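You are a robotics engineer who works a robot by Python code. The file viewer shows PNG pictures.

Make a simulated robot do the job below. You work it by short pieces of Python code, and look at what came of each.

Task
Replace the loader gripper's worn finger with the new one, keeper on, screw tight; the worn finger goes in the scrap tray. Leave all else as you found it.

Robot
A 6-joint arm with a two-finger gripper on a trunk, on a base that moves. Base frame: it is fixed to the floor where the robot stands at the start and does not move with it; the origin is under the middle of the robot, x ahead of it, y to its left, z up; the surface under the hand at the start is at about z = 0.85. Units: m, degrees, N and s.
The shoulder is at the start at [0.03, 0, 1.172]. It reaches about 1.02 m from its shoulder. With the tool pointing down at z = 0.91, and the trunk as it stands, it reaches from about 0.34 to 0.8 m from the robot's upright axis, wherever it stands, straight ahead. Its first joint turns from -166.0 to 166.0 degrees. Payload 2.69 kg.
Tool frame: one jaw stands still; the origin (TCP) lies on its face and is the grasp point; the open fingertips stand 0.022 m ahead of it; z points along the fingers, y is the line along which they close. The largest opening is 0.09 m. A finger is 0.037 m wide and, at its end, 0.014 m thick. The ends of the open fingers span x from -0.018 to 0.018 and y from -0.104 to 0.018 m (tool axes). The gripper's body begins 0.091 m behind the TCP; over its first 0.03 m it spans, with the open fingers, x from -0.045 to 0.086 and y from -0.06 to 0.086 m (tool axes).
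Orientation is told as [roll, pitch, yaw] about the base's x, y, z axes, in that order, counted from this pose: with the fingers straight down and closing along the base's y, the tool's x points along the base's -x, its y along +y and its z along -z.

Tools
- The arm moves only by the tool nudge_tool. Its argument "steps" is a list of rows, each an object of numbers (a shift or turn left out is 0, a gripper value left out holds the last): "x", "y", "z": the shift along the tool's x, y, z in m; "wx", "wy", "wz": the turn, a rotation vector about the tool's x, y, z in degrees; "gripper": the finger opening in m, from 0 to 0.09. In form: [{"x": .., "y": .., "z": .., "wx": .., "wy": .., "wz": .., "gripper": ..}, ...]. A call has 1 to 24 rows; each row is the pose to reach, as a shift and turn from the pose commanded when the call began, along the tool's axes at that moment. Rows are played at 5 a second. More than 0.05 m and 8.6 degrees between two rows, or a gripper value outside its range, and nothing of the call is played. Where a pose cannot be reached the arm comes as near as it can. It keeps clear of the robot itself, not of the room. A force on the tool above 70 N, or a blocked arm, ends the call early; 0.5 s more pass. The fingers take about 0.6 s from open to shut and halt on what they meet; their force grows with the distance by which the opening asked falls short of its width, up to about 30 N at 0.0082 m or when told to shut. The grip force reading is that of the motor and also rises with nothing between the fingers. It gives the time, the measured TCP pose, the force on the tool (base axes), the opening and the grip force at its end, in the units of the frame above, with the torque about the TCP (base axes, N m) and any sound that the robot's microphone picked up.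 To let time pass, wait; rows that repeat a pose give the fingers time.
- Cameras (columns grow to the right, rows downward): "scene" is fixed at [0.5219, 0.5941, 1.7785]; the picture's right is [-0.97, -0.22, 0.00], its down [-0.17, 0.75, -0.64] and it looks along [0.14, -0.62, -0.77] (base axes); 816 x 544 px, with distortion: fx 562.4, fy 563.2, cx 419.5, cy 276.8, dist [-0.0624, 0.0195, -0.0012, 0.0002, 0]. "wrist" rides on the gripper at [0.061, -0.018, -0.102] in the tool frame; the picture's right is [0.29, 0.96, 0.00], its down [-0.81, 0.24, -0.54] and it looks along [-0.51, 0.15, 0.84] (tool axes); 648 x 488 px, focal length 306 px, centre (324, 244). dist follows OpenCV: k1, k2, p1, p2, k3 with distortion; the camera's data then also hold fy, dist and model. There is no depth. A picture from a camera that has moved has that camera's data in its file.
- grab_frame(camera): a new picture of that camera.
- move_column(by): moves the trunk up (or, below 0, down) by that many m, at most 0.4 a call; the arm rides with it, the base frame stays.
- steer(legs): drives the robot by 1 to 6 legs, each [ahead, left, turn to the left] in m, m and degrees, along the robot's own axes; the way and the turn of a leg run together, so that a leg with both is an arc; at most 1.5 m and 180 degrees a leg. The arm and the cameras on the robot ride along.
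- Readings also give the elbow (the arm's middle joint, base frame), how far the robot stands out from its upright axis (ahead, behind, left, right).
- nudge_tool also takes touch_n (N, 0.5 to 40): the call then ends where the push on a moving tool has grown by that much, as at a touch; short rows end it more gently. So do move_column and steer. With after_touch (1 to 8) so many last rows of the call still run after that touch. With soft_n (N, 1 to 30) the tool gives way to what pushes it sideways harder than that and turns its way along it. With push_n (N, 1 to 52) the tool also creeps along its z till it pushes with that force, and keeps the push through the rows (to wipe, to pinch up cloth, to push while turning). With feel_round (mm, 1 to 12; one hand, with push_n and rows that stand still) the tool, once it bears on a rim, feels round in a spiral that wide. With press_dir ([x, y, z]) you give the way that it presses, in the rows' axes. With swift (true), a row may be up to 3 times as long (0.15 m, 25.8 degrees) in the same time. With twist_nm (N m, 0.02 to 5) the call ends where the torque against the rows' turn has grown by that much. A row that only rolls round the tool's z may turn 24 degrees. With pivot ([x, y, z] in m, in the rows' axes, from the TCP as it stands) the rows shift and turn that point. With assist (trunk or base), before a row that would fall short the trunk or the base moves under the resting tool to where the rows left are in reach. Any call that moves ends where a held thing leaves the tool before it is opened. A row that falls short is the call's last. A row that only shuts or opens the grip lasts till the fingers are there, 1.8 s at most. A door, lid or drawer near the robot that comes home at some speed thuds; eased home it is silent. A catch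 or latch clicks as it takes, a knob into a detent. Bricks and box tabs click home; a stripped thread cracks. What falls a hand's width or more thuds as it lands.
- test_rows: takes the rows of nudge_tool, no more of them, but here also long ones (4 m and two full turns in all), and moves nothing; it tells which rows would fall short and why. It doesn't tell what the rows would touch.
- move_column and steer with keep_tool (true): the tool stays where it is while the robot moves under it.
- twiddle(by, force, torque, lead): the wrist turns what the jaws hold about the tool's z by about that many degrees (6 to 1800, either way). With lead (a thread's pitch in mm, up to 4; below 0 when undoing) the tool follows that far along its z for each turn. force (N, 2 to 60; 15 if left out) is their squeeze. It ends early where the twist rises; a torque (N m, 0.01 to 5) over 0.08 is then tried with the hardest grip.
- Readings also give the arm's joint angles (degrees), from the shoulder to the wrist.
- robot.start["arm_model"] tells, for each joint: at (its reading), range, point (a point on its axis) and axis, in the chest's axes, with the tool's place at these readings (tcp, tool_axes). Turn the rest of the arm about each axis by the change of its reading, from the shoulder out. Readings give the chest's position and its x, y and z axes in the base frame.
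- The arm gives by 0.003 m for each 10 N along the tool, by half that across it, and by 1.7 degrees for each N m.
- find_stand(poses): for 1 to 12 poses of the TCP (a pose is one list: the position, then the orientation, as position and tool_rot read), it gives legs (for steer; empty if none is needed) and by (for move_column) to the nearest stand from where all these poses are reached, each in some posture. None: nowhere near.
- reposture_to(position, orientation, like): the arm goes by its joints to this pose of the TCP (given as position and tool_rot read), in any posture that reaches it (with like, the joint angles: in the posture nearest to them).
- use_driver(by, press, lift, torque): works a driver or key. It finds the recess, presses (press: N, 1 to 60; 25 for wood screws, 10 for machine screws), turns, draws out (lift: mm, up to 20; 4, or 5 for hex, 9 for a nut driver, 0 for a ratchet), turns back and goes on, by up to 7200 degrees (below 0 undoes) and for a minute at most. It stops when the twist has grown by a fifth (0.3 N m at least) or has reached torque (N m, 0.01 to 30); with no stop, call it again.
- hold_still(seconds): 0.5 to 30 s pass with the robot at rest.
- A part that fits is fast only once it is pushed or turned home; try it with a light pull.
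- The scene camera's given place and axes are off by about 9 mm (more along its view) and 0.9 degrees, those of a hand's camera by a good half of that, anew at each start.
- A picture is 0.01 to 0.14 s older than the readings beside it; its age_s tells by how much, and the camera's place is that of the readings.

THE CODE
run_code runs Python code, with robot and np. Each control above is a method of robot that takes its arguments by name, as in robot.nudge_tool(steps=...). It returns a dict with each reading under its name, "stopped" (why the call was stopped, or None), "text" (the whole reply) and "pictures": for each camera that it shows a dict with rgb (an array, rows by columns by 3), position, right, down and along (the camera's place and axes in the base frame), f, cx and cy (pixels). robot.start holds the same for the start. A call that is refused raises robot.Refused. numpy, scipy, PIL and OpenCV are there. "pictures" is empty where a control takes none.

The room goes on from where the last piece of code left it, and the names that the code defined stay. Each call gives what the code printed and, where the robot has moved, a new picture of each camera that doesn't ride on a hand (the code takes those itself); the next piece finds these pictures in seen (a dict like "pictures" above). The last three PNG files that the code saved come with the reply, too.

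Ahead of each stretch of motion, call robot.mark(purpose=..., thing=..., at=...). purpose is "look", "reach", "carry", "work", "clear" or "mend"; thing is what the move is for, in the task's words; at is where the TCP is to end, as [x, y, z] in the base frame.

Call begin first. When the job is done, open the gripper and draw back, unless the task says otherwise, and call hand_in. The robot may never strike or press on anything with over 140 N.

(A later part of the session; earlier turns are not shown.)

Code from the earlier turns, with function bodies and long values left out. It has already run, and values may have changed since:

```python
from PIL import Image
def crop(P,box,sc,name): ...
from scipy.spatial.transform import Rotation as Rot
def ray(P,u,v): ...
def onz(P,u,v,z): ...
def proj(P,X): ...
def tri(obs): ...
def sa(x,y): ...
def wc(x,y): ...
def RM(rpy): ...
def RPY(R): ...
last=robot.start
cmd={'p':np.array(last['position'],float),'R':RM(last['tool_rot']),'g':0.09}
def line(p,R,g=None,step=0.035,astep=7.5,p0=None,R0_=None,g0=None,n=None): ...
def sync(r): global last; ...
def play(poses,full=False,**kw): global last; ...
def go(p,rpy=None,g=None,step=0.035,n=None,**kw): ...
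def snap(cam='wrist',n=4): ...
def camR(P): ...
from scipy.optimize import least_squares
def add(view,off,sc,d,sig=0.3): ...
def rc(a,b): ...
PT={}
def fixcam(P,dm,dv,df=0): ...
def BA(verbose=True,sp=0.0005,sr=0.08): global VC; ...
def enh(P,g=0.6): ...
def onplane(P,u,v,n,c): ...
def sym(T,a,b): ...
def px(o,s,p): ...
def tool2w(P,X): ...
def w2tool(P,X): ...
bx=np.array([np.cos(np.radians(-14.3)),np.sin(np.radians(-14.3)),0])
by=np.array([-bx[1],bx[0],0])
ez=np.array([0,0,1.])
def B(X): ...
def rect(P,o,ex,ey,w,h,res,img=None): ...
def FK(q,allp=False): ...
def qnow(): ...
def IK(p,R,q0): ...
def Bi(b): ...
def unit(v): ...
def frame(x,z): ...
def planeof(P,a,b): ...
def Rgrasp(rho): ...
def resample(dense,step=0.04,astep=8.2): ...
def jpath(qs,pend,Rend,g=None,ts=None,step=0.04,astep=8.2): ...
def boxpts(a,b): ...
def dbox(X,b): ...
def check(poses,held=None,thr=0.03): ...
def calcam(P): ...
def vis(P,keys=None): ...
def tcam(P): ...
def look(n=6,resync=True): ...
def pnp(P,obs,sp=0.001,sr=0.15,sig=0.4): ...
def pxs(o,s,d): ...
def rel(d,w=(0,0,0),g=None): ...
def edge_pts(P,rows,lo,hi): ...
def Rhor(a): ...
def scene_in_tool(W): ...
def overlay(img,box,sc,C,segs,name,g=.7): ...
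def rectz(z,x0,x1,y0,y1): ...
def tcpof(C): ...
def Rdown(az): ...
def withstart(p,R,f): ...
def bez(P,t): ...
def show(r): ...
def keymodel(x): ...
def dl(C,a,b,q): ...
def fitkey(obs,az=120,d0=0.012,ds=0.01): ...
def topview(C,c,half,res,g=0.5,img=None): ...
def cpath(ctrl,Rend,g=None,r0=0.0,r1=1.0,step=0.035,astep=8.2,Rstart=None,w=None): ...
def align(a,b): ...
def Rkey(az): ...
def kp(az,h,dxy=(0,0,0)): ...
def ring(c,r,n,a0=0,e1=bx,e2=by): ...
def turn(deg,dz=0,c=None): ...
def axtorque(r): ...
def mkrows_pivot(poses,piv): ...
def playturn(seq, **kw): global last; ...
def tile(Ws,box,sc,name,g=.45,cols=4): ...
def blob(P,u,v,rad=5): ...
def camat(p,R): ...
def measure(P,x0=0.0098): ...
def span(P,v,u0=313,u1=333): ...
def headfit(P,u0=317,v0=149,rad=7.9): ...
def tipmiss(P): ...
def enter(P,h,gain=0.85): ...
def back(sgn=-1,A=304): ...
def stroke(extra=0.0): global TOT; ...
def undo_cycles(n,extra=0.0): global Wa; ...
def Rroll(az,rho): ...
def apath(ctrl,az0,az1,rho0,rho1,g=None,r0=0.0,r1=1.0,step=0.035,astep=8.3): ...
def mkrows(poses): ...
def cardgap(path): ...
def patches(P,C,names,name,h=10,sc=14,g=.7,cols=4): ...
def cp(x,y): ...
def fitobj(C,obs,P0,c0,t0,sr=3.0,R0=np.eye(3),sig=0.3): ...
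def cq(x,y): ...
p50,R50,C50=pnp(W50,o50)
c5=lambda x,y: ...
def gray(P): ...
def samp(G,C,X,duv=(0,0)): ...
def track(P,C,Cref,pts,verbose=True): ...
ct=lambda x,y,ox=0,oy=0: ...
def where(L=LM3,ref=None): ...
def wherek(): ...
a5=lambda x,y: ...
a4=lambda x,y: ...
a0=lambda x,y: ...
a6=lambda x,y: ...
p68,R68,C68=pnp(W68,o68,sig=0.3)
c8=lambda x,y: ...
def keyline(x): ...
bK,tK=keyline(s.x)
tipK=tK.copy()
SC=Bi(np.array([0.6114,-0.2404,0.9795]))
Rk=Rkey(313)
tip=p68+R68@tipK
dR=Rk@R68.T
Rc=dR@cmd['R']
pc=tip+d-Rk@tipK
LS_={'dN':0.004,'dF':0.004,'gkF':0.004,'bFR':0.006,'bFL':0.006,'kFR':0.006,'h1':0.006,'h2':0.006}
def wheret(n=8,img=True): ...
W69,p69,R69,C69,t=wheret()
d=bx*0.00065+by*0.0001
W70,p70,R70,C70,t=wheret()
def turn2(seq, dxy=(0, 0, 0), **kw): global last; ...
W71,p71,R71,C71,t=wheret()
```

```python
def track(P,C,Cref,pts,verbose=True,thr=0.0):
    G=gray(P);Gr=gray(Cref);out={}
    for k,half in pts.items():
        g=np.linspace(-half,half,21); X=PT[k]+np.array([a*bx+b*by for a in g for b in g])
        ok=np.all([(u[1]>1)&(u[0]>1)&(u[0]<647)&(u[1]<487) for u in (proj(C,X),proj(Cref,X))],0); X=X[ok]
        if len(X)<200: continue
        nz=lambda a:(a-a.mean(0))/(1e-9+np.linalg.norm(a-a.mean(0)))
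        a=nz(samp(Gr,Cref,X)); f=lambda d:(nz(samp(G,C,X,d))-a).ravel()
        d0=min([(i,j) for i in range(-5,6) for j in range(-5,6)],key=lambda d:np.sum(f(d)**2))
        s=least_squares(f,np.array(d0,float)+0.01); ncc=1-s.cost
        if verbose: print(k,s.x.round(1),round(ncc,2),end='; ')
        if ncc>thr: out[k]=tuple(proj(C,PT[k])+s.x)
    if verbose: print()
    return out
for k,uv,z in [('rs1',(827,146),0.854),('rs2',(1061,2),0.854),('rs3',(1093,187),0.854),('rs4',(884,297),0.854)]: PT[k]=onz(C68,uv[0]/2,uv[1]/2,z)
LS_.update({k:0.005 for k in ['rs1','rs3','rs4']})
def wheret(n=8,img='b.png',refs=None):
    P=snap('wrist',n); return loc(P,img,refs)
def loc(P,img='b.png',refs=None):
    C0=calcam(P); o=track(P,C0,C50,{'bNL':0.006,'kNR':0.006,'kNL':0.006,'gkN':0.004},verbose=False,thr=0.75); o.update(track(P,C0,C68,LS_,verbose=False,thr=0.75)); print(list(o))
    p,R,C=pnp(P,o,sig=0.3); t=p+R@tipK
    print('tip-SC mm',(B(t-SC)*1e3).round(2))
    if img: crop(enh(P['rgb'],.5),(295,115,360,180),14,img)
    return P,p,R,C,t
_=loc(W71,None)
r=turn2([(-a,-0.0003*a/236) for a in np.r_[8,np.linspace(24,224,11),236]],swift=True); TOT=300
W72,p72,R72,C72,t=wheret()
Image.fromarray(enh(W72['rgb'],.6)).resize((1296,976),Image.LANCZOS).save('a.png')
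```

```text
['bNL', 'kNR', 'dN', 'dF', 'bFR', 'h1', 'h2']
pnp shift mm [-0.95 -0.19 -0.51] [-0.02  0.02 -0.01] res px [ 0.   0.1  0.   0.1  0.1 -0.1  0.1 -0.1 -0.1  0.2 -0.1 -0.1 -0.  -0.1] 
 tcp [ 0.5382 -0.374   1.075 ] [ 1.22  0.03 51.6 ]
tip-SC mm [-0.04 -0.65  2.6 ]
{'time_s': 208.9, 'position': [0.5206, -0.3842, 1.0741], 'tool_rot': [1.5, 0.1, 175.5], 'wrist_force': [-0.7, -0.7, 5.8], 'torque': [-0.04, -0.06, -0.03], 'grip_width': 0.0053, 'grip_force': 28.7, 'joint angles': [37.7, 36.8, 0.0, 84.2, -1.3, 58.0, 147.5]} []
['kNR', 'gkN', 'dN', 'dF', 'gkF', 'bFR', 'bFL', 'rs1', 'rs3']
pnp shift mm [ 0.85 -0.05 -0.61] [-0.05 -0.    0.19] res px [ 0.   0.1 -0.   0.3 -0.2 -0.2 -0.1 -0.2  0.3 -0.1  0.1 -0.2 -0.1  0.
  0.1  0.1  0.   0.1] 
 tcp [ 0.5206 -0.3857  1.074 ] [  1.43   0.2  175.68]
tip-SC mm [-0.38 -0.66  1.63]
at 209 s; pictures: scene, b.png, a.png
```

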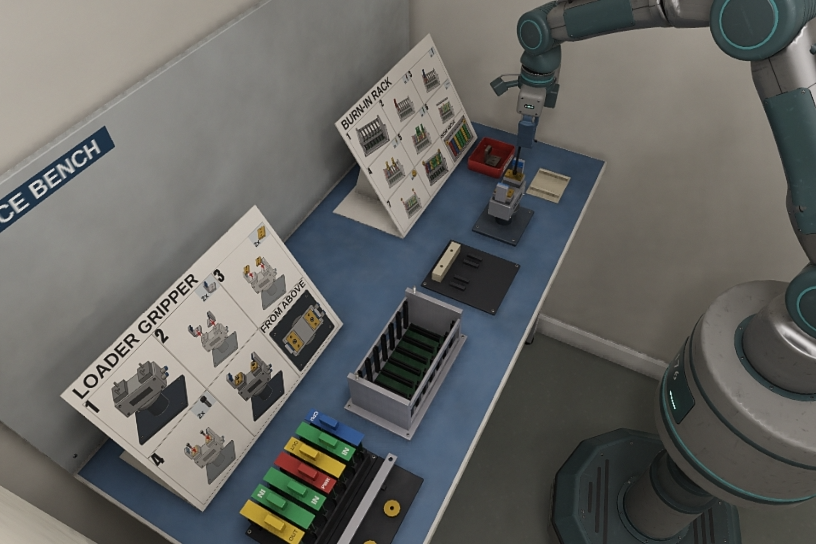

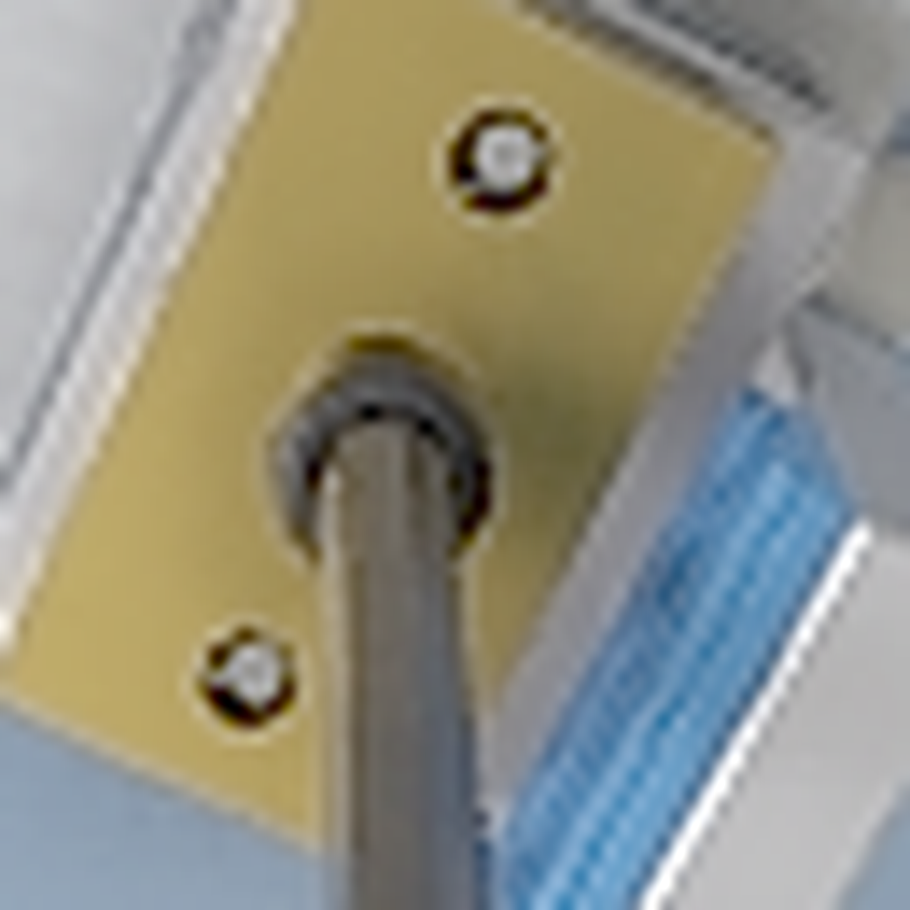

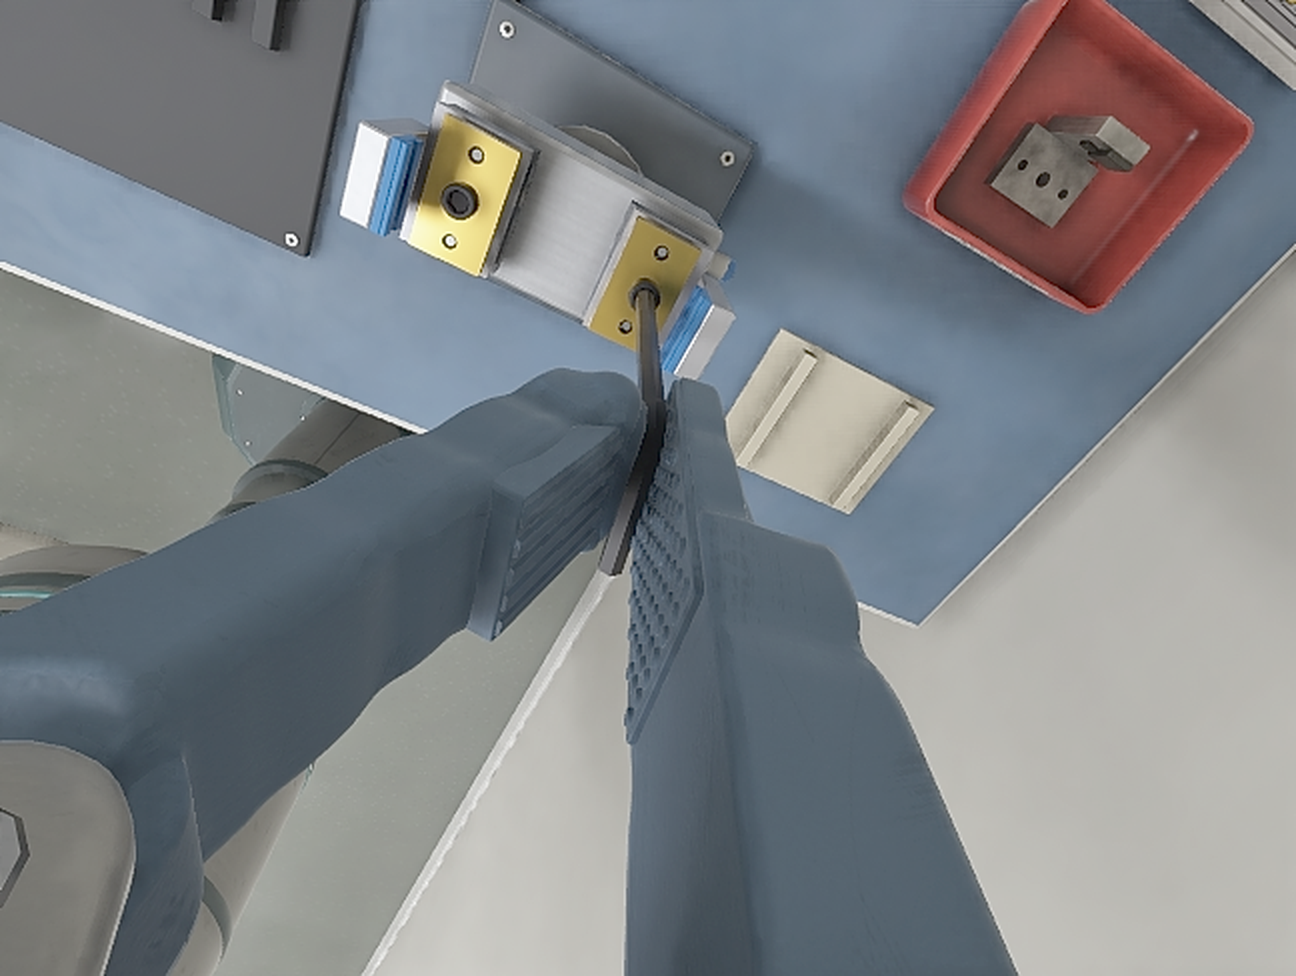

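```python
for C,uv in [(C69,(305+348/20,125+465/20)),(C70,(305+345/20,125+525/20)),(_[3],(324,151)),(C72,(295+382/14,115+485/14))]: print((B(onz(C,*uv,0.9838)-SC)*1e3).round(2))
def back2(A=303,hov=0.0062,dxy=(0,0,0)):
    return turn2([(2,0.003),(3,0.0072)]+[(a,0.0075) for a in np.linspace(3,A-8,14)[1:]]+[(A,hov)],dxy=dxy,swift=True)
r=back2()
W73,p73,R73,C73,t=wheret()
```

```text
[0.27 0.1  4.3 ]
[0.24 0.13 4.3 ]
[-0.29 -0.36  4.3 ]
[0.01 0.44 4.3 ]
{'time_s': 212.6, 'position': [0.5249, -0.3744, 1.0786], 'tool_rot': [1.4, 0.0, 118.3], 'wrist_force': [-0.3, 0.2, 0.4], 'torque': [-0.02, -0.01, -0.02], 'grip_width': 0.0053, 'grip_force': 28.3, 'joint angles': [36.6, 36.9, 0.0, 83.2, -1.4, 60.3, -154.1]} []
['dF', 'gkF', 'bFR', 'bFL', 'kFR', 'h1', 'h2', 'rs1', 'rs3', 'rs4']
pnp shift mm [ 0.75 -1.07 -0.41] [-0.14 -0.09 -0.01] res px [ 0.1 -0.   0.  -0.  -0.   0.   0.   0.   0.1  0.1 -0.  -0.1 -0.  -0.1
 -0.1 -0.1  0.1 -0.1 -0.   0.2] 
 tcp [ 0.5257 -0.3754  1.0783] [  1.41  -0.06 118.36]
tip-SC mm [ 0.01 -0.52  5.94]
at 213 s; pictures: scene, b.png
```

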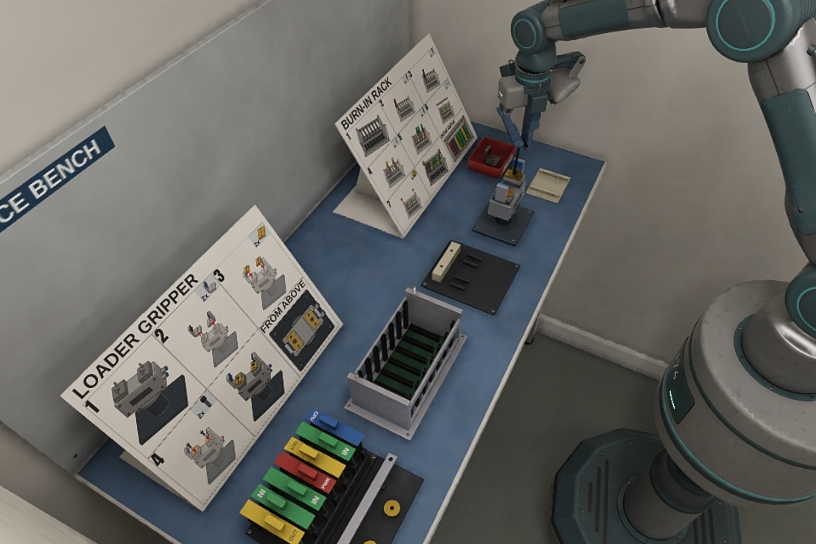

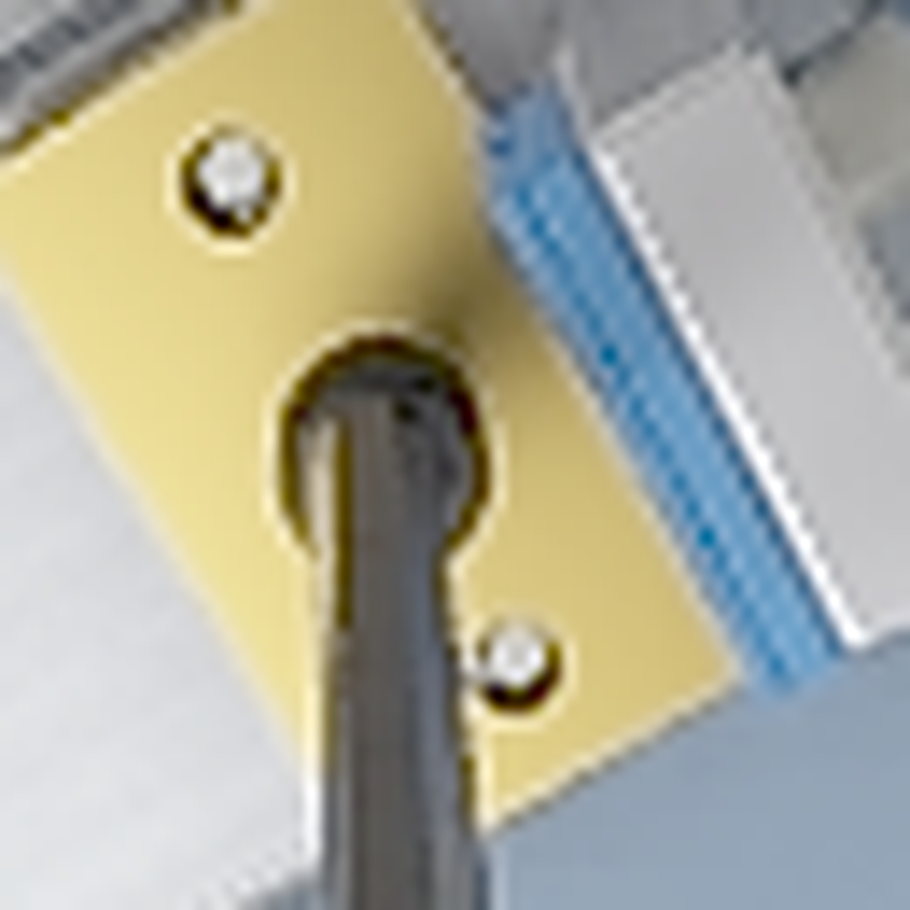

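```python
tipK=np.array([0.0115,-0.0051,0.0928])
def enter2(d,h):
    return play([(cmd['p']+d-ez*z,cmd['R'],None) for z in (0.0005,0.0014,0.0024,0.0035,0.0047,h)])
def stroke2(A=303,extra=0.0,**kw):
    global TOT
    r=turn2([(-a,extra-0.001*a/360) for a in np.r_[6,np.linspace(20,A-12,14),A]],swift=True,**kw); TOT+=A-3; return r
r=enter2(-bx*0.0003,0.0058)
W74,p74,R74,C74,t=wheret(img='a.png')
if (t-SC)[2]<0.0023 and r['wrist_force'][2]<7:
    r=stroke2()
    W75,p75,R75,C75,t=wheret()
```

```text
{'time_s': 213.8, 'position': [0.525, -0.3727, 1.0736], 'tool_rot': [1.4, 0.2, 118.2], 'wrist_force': [0.8, -1.1, 3.0], 'torque': [-0.12, -0.03, 0.0], 'grip_width': 0.0053, 'grip_force': 29.3, 'joint angles': [36.5, 36.9, 0.0, 83.9, -1.6, 59.4, -153.9]} []
['dF', 'gkF', 'bFR', 'bFL', 'kFR', 'h1', 'h2', 'rs1', 'rs3', 'rs4']
pnp shift mm [-0.76 -0.54 -0.54] [-0.01  0.09 -0.07] res px [ 0.   0.   0.1 -0.1  0.  -0.1  0.1  0.2 -0.  -0.  -0.1 -0.   0.  -0.
 -0.1 -0.   0.1 -0.1 -0.2  0.2] 
 tcp [ 0.5248 -0.3744  1.0743] [  1.42   0.15 118.23]
tip-SC mm [-0.42  0.41  1.92]
{'time_s': 217.5, 'position': [0.522, -0.385, 1.0723], 'tool_rot': [1.4, -0.2, 175.6], 'wrist_force': [-0.2, 0.3, 5.7], 'torque': [0.01, 0.01, -0.01], 'grip_width': 0.0053, 'grip_force': 28.3, 'joint angles': [37.5, 37.1, 0.0, 83.8, -1.5, 58.3, 147.8]} []
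['kNR', 'dN', 'dF', 'gkF', 'bFR', 'bFL', 'rs1', 'rs3']
pnp shift mm [-0.47 -0.06 -0.19] [-0.01 -0.09  0.09] res px [-0.   0.1 -0.2  0.  -0.2 -0.1  0.3  0.2  0.2 -0.2 -0.1 -0.1  0.1  0.2
 -0.  -0.1] 
 tcp [ 0.5218 -0.3855  1.0732] [  1.52  -0.14 175.61]
tip-SC mm [0.15 0.26 0.76]
at 217 s; pictures: scene, a.png, b.png
```

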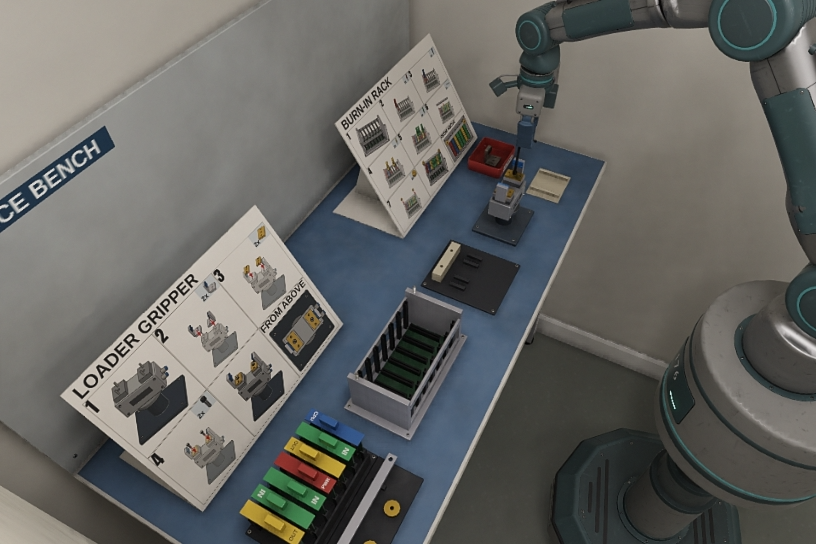

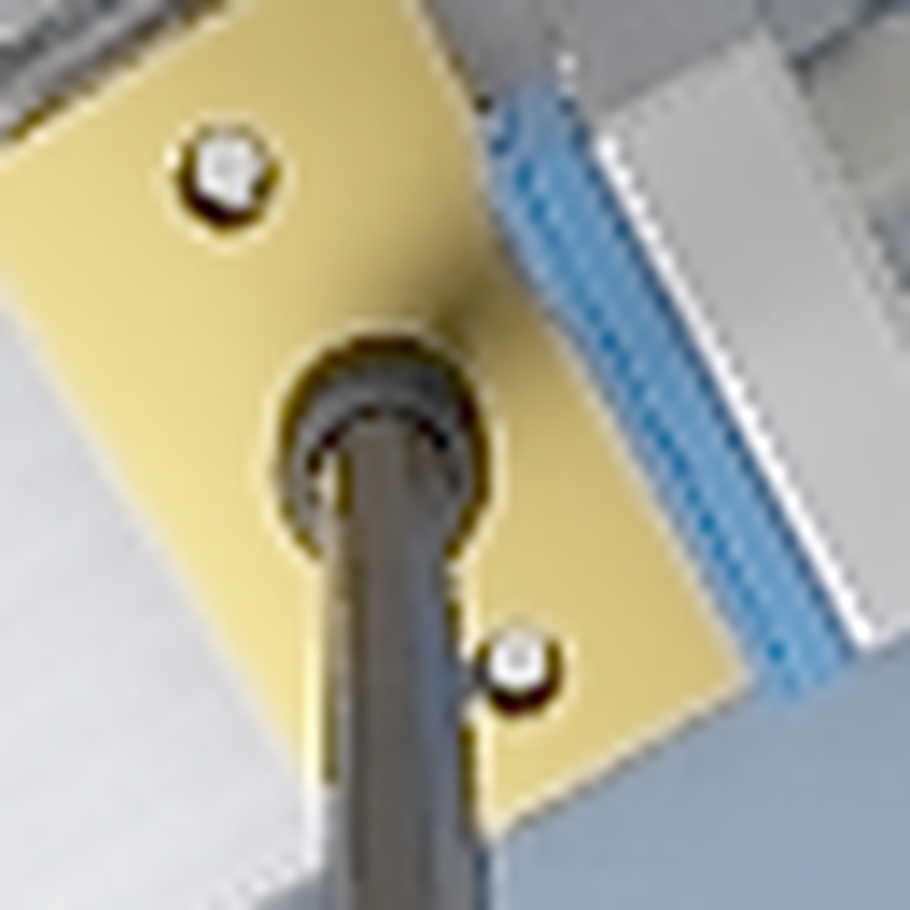

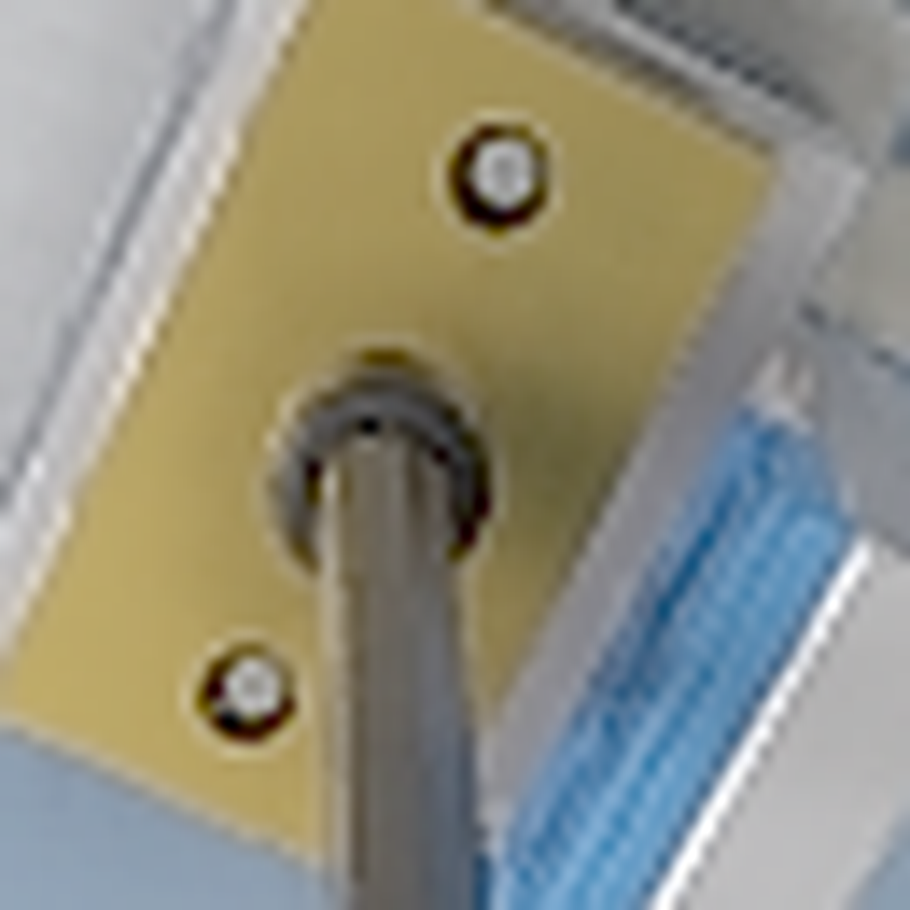

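```python
zs=(t-SC)[2]
def cycle_in(zs):
    back2()
    P,p,R,C,t=wheret(img='c.png')
    e=SC+Bi(np.array([0.0002,-0.0001,0]))-t; h=-e[2]-zs+0.0014; e[2]=0
    if np.linalg.norm(e)>0.002 or not 0.0049<h<0.007: print('odd',e,h); return False
    r=enter2(e*0.8,h)
    P,p,R,C,t=wheret(img='a.png')
    return (t-SC)[2]<zs+0.0007 and r['wrist_force'][2]<7
if cycle_in(zs):
    r=stroke2(twist_nm=0.3)
    W76,p76,R76,C76,t=wheret()
```

```text
{'time_s': 221.2, 'position': [0.5253, -0.3751, 1.0761], 'tool_rot': [1.2, -0.3, 118.3], 'wrist_force': [-0.1, 0.2, -0.7], 'torque': [0.0, -0.01, 0.01], 'grip_width': 0.0053, 'grip_force': 28.4, 'joint angles': [36.7, 37.2, 0.0, 82.9, -1.2, 60.6, -154.6]} []
['dF', 'gkF', 'bFR', 'bFL', 'kFR', 'h1', 'h2', 'rs1', 'rs3', 'rs4']
pnp shift mm [0.77 0.02 0.95] [-0.03 -0.11  0.06] res px [ 0.   0.1 -0.1 -0.   0.  -0.   0.   0.1  0.   0.  -0.1 -0.  -0.  -0.1
  0.  -0.1  0.1 -0.1 -0.1  0. ] 
 tcp [ 0.5257 -0.3758  1.0775] [  1.32  -0.35 118.41]
tip-SC mm [0.42 0.1  5.01]
{'time_s': 222.5, 'position': [0.5243, -0.3741, 1.073], 'tool_rot': [1.2, -0.1, 118.2], 'wrist_force': [0.8, -1.3, 2.4], 'torque': [-0.17, -0.1, 0.0], 'grip_width': 0.0053, 'grip_force': 28.5, 'joint angles': [36.6, 37.2, 0.0, 83.6, -1.3, 59.7, -154.3]} []
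['dF', 'gkF', 'bFR', 'bFL', 'kFR', 'h1', 'h2', 'rs1', 'rs3', 'rs4']
pnp shift mm [ 0.34  1.12 -0.82] [0.02 0.03 0.01] res px [-0.   0.1  0.  -0.1 -0.  -0.   0.1  0.1  0.   0.  -0.  -0.1  0.1 -0.1
 -0.3 -0.1  0.2 -0.1 -0.1  0.2] 
 tcp [ 0.5251 -0.3754  1.0734] [  1.29  -0.18 118.4 ]
tip-SC mm [-0.06  0.13  0.98]
{'time_s': 226.0, 'position': [0.5218, -0.384, 1.0717], 'tool_rot': [1.4, -0.2, 175.7], 'wrist_force': [-0.6, 0.1, 3.5], 'torque': [-0.04, -0.06, 0.01], 'grip_width': 0.0053, 'grip_force': 28.8, 'joint angles': [37.5, 37.2, 0.0, 83.7, -1.5, 58.4, 147.5]} []
['kNR', 'gkN', 'dN', 'dF', 'gkF', 'bFR', 'bFL', 'rs1', 'rs3']
pnp shift mm [ 0.47  1.06 -0.09] [ 0.03 -0.13  0.03] res px [ 0.  -0.  -0.   0.3 -0.2 -0.1 -0.2 -0.1  0.2 -0.   0.2 -0.2 -0.1 -0.
  0.2  0.  -0.1  0.1] 
 tcp [ 0.5222 -0.3859  1.0724] [  1.4   -0.27 175.85]
tip-SC mm [ 0.38  0.15 -0.07]
at 226 s; pictures: scene, c.png, a.png, b.png
```

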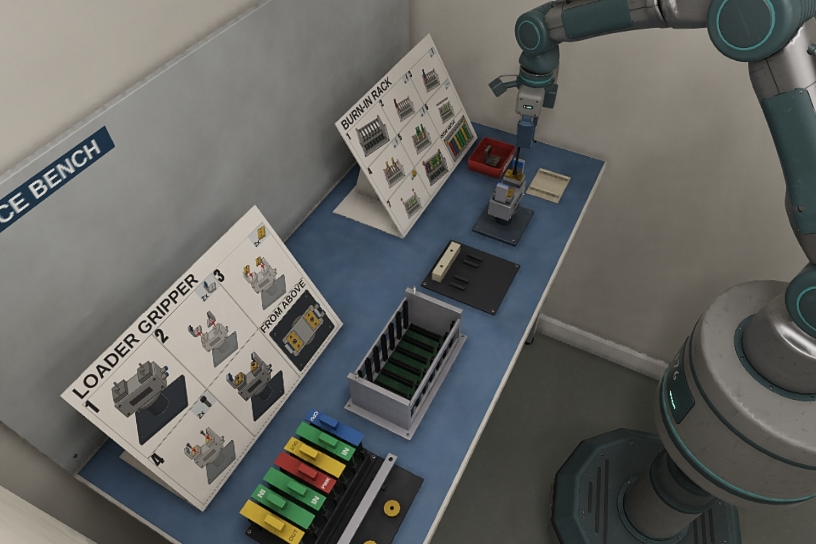

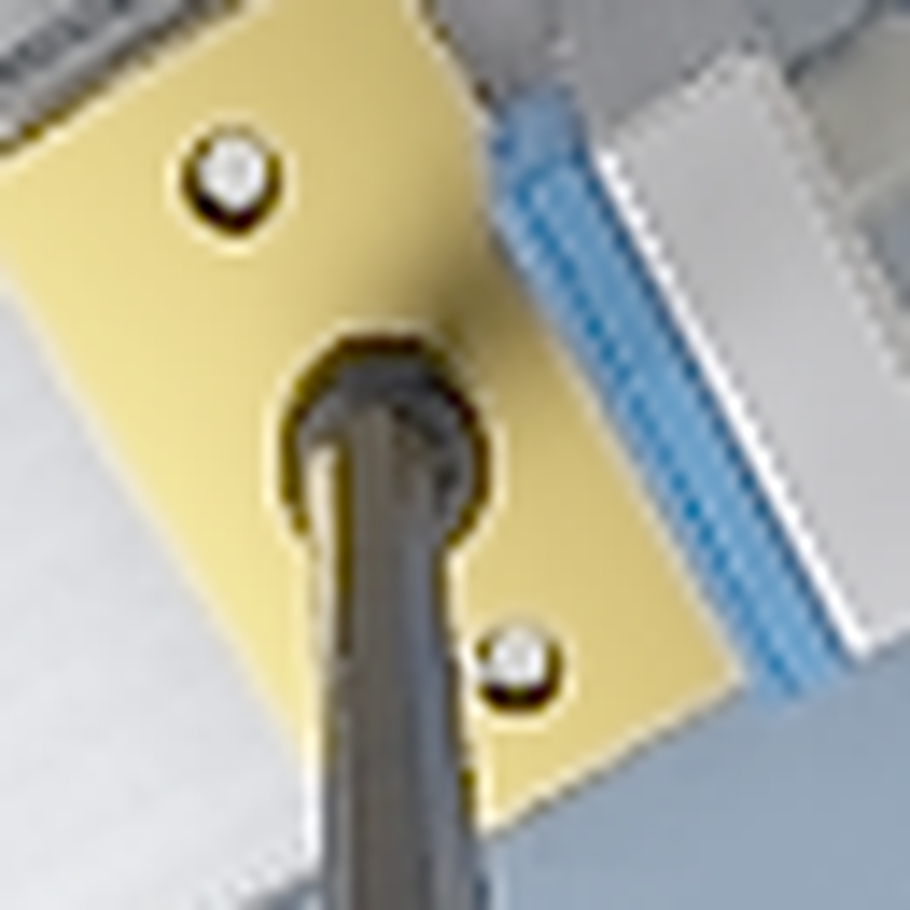

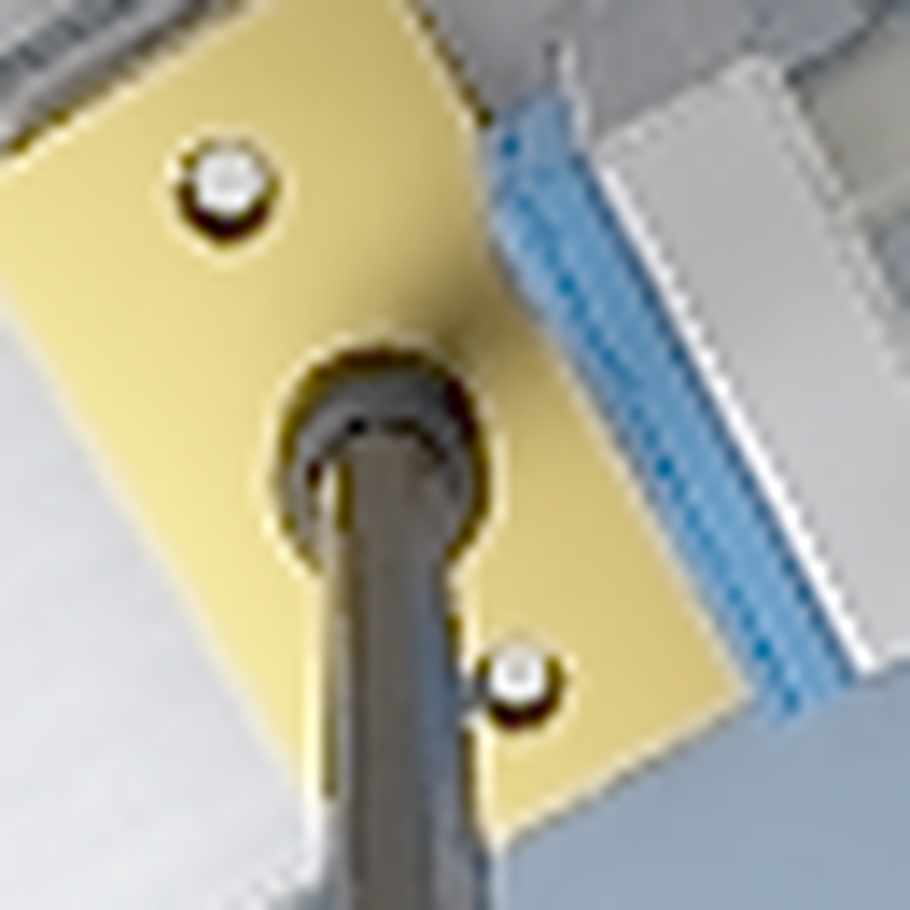

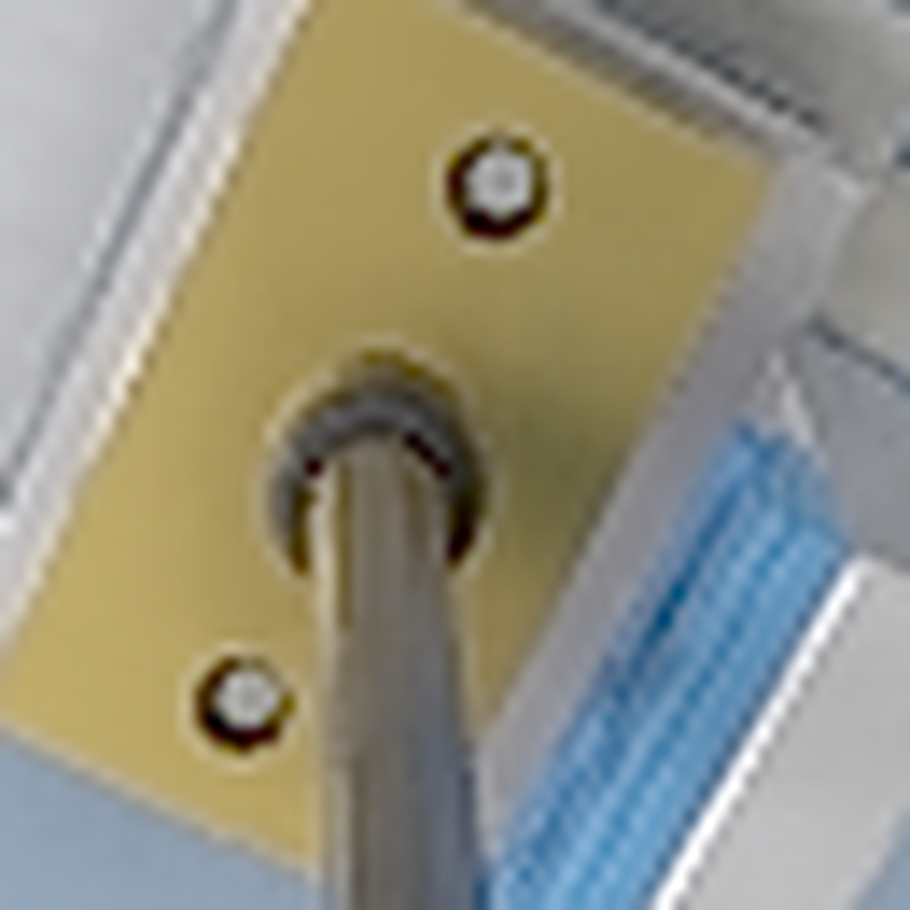

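```python
zs=(t-SC)[2]
if cycle_in(zs):
    r=turn2([(-a,-0.0003-0.001*a/360) for a in np.r_[6,np.linspace(22,212,10),226,np.linspace(236,303,8)]],swift=True,twist_nm=0.25); TOT+=300
    W77,p77,R77,C77,t=wheret()
```

```text
{'time_s': 229.8, 'position': [0.526, -0.3739, 1.0769], 'tool_rot': [1.5, -0.2, 118.3], 'wrist_force': [-0.7, 1.2, -0.4], 'torque': [0.0, 0.02, -0.01], 'grip_width': 0.0053, 'grip_force': 28.5, 'joint angles': [36.5, 37.1, 0.0, 83.0, -1.4, 60.5, -154.0]} []
['dN', 'dF', 'gkF', 'bFR', 'bFL', 'kFR', 'h1', 'h2', 'rs1', 'rs3', 'rs4']
pnp shift mm [ 0.29 -0.4  -0.64] [-0.05  0.06  0.05] res px [-0.3 -0.1  0.1  0.   0.1 -0.1  0.  -0.1  0.1  0.2  0.   0.1 -0.1 -0.
  0.   0.   0.1 -0.   0.  -0.  -0.1  0.1] 
 tcp [ 0.5262 -0.3748  1.0776] [  1.51  -0.21 118.22]
tip-SC mm [0.53 0.75 5.17]
{'time_s': 231.2, 'position': [0.5239, -0.3758, 1.0714], 'tool_rot': [1.0, -0.2, 118.6], 'wrist_force': [-0.6, 0.4, 3.3], 'torque': [0.01, 0.03, 0.03], 'grip_width': 0.0053, 'grip_force': 28.8, 'joint angles': [36.9, 37.2, 0.0, 83.6, -1.0, 59.5, -155.0]} []
['dF', 'gkF', 'bFR', 'bFL', 'kFR', 'h1', 'h2', 'rs1', 'rs3', 'rs4']
pnp shift mm [ 0.36 -0.71 -0.35] [-0.01 -0.    0.11] res px [ 0.1 -0.1  0.  -0.   0.   0.   0.2  0.2 -0.  -0.  -0.1 -0.   0.   0.
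 -0.3 -0.2  0.2 -0.  -0.1  0.2] 
 tcp [ 0.5242 -0.3761  1.0724] [  1.    -0.15 118.64]
tip-SC mm [-0.36 -0.47  0.04]
{'time_s': 235.6, 'position': [0.5216, -0.3845, 1.0713], 'tool_rot': [1.5, -0.3, 175.7], 'wrist_force': [-2.4, -0.6, 6.3], 'torque': [0.02, 0.11, 0.0], 'grip_width': 0.0053, 'grip_force': 28.1, 'joint angles': [37.5, 37.2, 0.0, 83.8, -1.7, 58.2, 147.7]} []
['kNR', 'gkN', 'dN', 'dF', 'gkF', 'bFR', 'bFL', 'rs1', 'rs3']
pnp shift mm [-0.12  1.05 -1.4 ] [-0.02 -0.01  0.02] res px [-0.1 -0.1 -0.   0.4 -0.4 -0.4 -0.2 -0.2  0.3  0.   0.2  0.  -0.   0.1
  0.2 -0.  -0.   0.1] 
 tcp [ 0.5213 -0.386   1.0715] [  1.54  -0.31 175.77]
tip-SC mm [-0.51 -0.38 -1.  ]
at 236 s; pictures: scene, c.png, a.png, b.png
```

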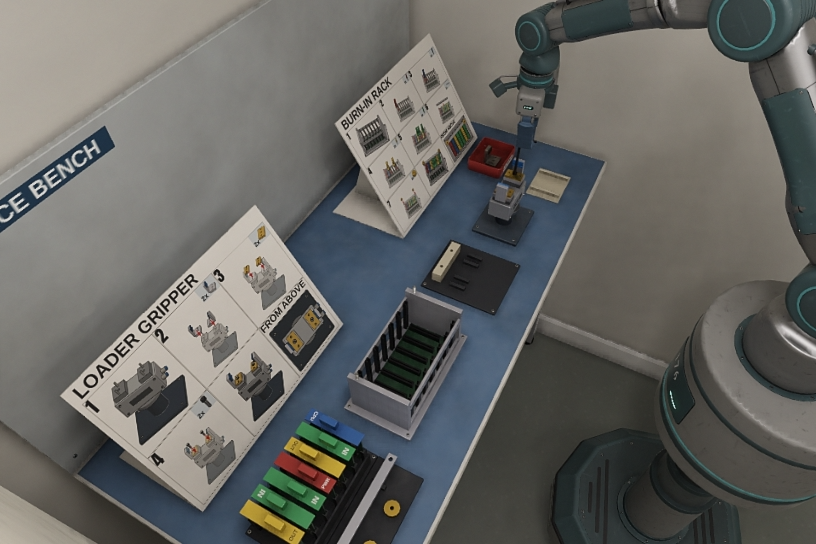

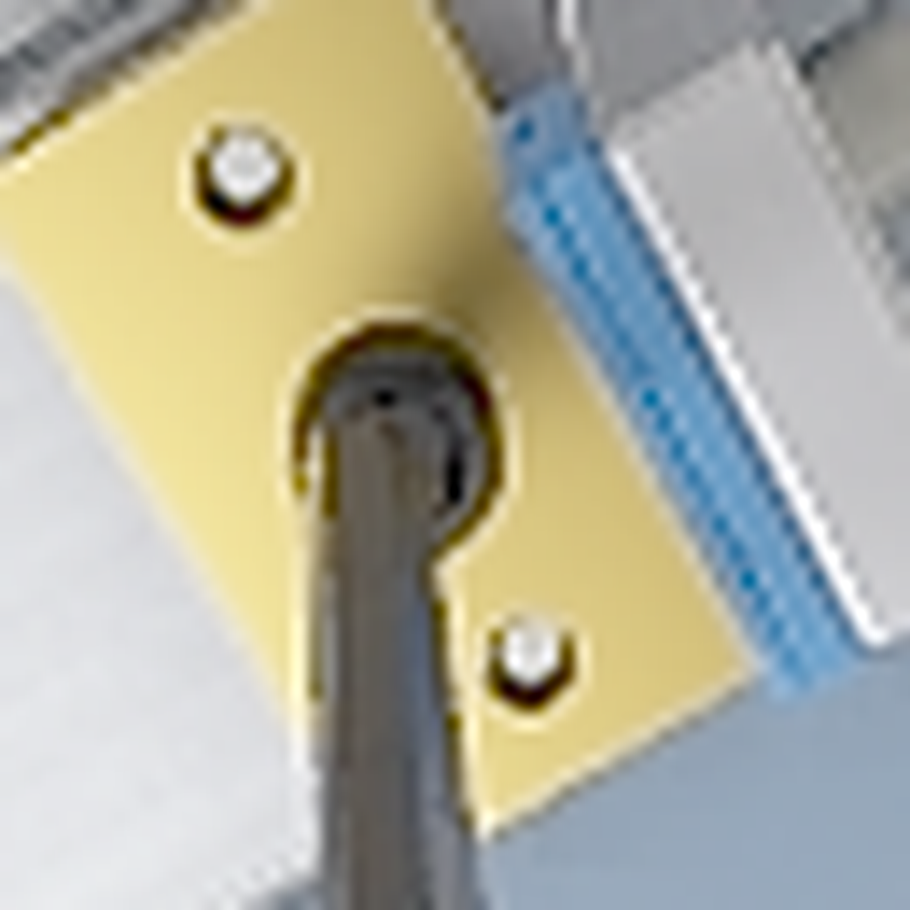

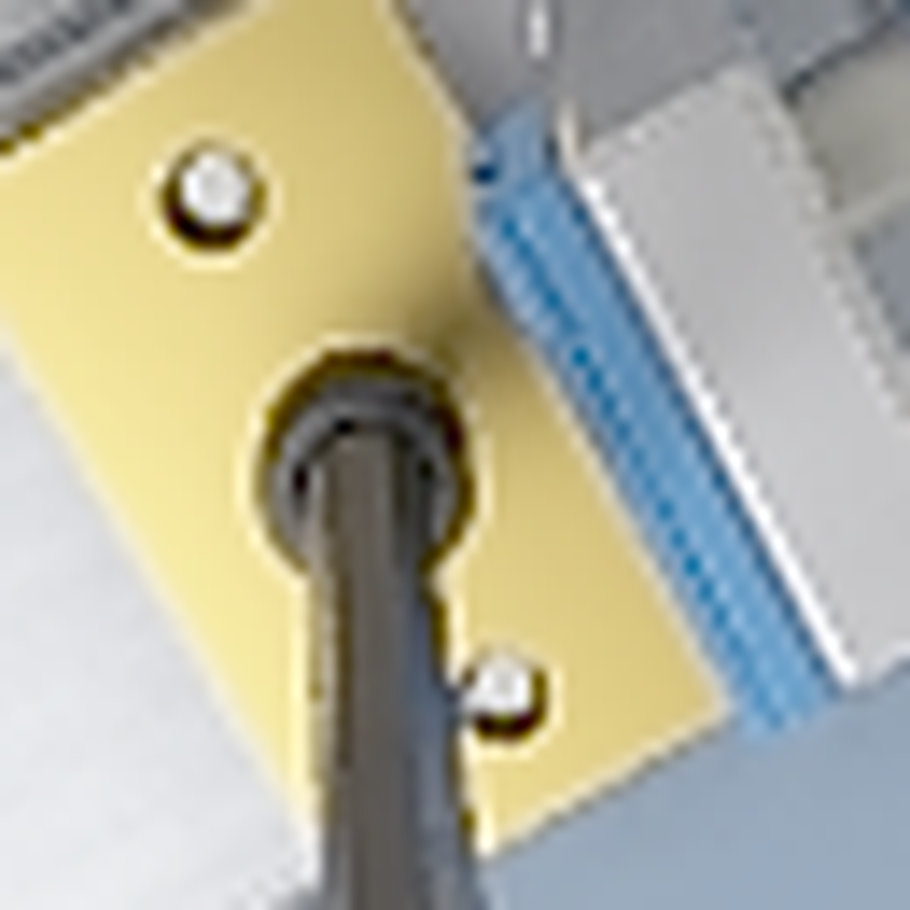

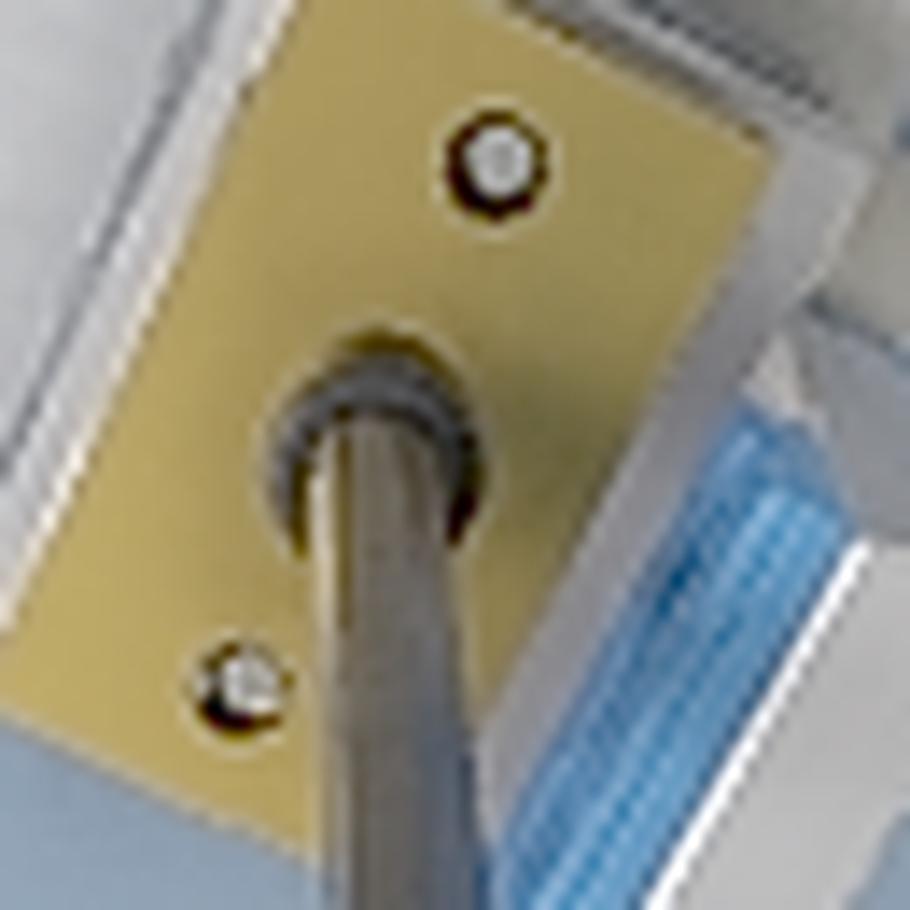

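```python
zs=(t-SC)[2]; tipK=np.array([0.0115,-0.0056,0.0928])
if cycle_in(zs):
    cmd0=dict(cmd)
    r=turn2([(-a,-0.0003-0.001*a/360) for a in np.r_[4,np.linspace(14,256,23)]],swift=True,twist_nm=0.2)
    print(r['text'])
    W78,p78,R78,C78,t=wheret()
```

```text
{'time_s': 239.2, 'position': [0.5259, -0.3748, 1.0747], 'tool_rot': [1.3, -0.4, 118.5], 'wrist_force': [-0.5, 0.1, 0.4], 'torque': [0.02, -0.03, 0.01], 'grip_width': 0.0053, 'grip_force': 28.4, 'joint angles': [36.9, 37.1, 0.0, 83.3, -1.0, 60.2, -154.8]} []
['dF', 'gkF', 'bFR', 'bFL', 'kFR', 'h1', 'h2', 'rs1', 'rs3', 'rs4']
pnp shift mm [-0.26 -1.71  0.74] [-0.11  0.02 -0.13] res px [ 0.1  0.   0.1 -0.1 -0.  -0.  -0.   0.2 -0.  -0.1 -0.1 -0.  -0.  -0.1
 -0.1 -0.1  0.1 -0.  -0.   0.2] 
 tcp [ 0.5245 -0.3765  1.0754] [  1.15  -0.35 118.34]
tip-SC mm [-0.02 -0.39  2.94]
{'time_s': 240.5, 'position': [0.5242, -0.3751, 1.0702], 'tool_rot': [1.1, -0.3, 118.4], 'wrist_force': [0.0, -0.6, 4.3], 'torque': [-0.06, -0.02, -0.02], 'grip_width': 0.0053, 'grip_force': 28.1, 'joint angles': [36.8, 37.4, 0.0, 83.5, -1.0, 59.7, -154.6]} []
['dF', 'gkF', 'bFR', 'bFL', 'kFR', 'h1', 'h2', 'rs1', 'rs3', 'rs4']
pnp shift mm [-0.12 -0.73 -0.85] [-0.01 -0.08 -0.02] res px [ 0.1  0.   0.1 -0.  -0.   0.   0.2  0.2 -0.1 -0.  -0.1 -0.1 -0.  -0.1
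 -0.1 -0.2  0.1 -0.1 -0.2  0.2] 
 tcp [ 0.5246 -0.3758  1.0717] [  1.11  -0.38 118.33]
tip-SC mm [-0.09  0.37 -0.73]
{'time_s': 245.7, 'position': [0.527, -0.3924, 1.0703], 'tool_rot': [1.2, -0.4, -137.4], 'wrist_force': [-0.6, 0.4, 4.1], 'torque': [-0.02, 0.08, 0.12], 'grip_width': 0.0053, 'grip_force': 28.9, 'joint angles': [38.1, 38.1, 0.0, 82.3, -0.6, 58.3, 99.6]} []
time_s: 245.7
position: [0.527, -0.3924, 1.0703]
tool_rot: [1.2, -0.4, -137.4]
wrist_force: [-0.6, 0.4, 4.1]
torque: [-0.02, 0.08, 0.12]
grip_width: 0.0053
grip_force: 28.9
joint angles: [38.1, 38.1, 0.0, 82.3, -0.6, 58.3, 99.6]
elbow: [0.2515, -0.1769, 1.4656]
joints allow a turn about the tool's z of: [70.0, -270.0]
trunk travel left (down, up): [-0.24, 0.3]
robot x, y, heading: [0.0008, -0.0006, -0.2]
stands out: [0.62, 0.27, 0.27, 0.488]
chest position: [0.004, -0.0015, 1.1714]
chest axes: [[1.0, 0.0, -0.0025], [0.0, 1.0, 0.0017], [0.0025, -0.0017, 1.0]]
stops so far: 1
['bNL', 'gkN', 'dN', 'dF', 'bFR', 'rs3']
pnp shift mm [-0.12 -0.18 -0.56] [-0.03 -0.11  0.02] res px [-0.  -0.2  0.1  0.4 -0.2 -0.2 -0.1 -0.2  0.3  0.  -0.   0.1] 
 tcp [ 0.527  -0.3935  1.0703] [   1.29   -0.34 -137.32]
tip-SC mm [-0.5   0.39 -2.12]
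at 246 s; pictures: scene, c.png, a.png, b.png
```

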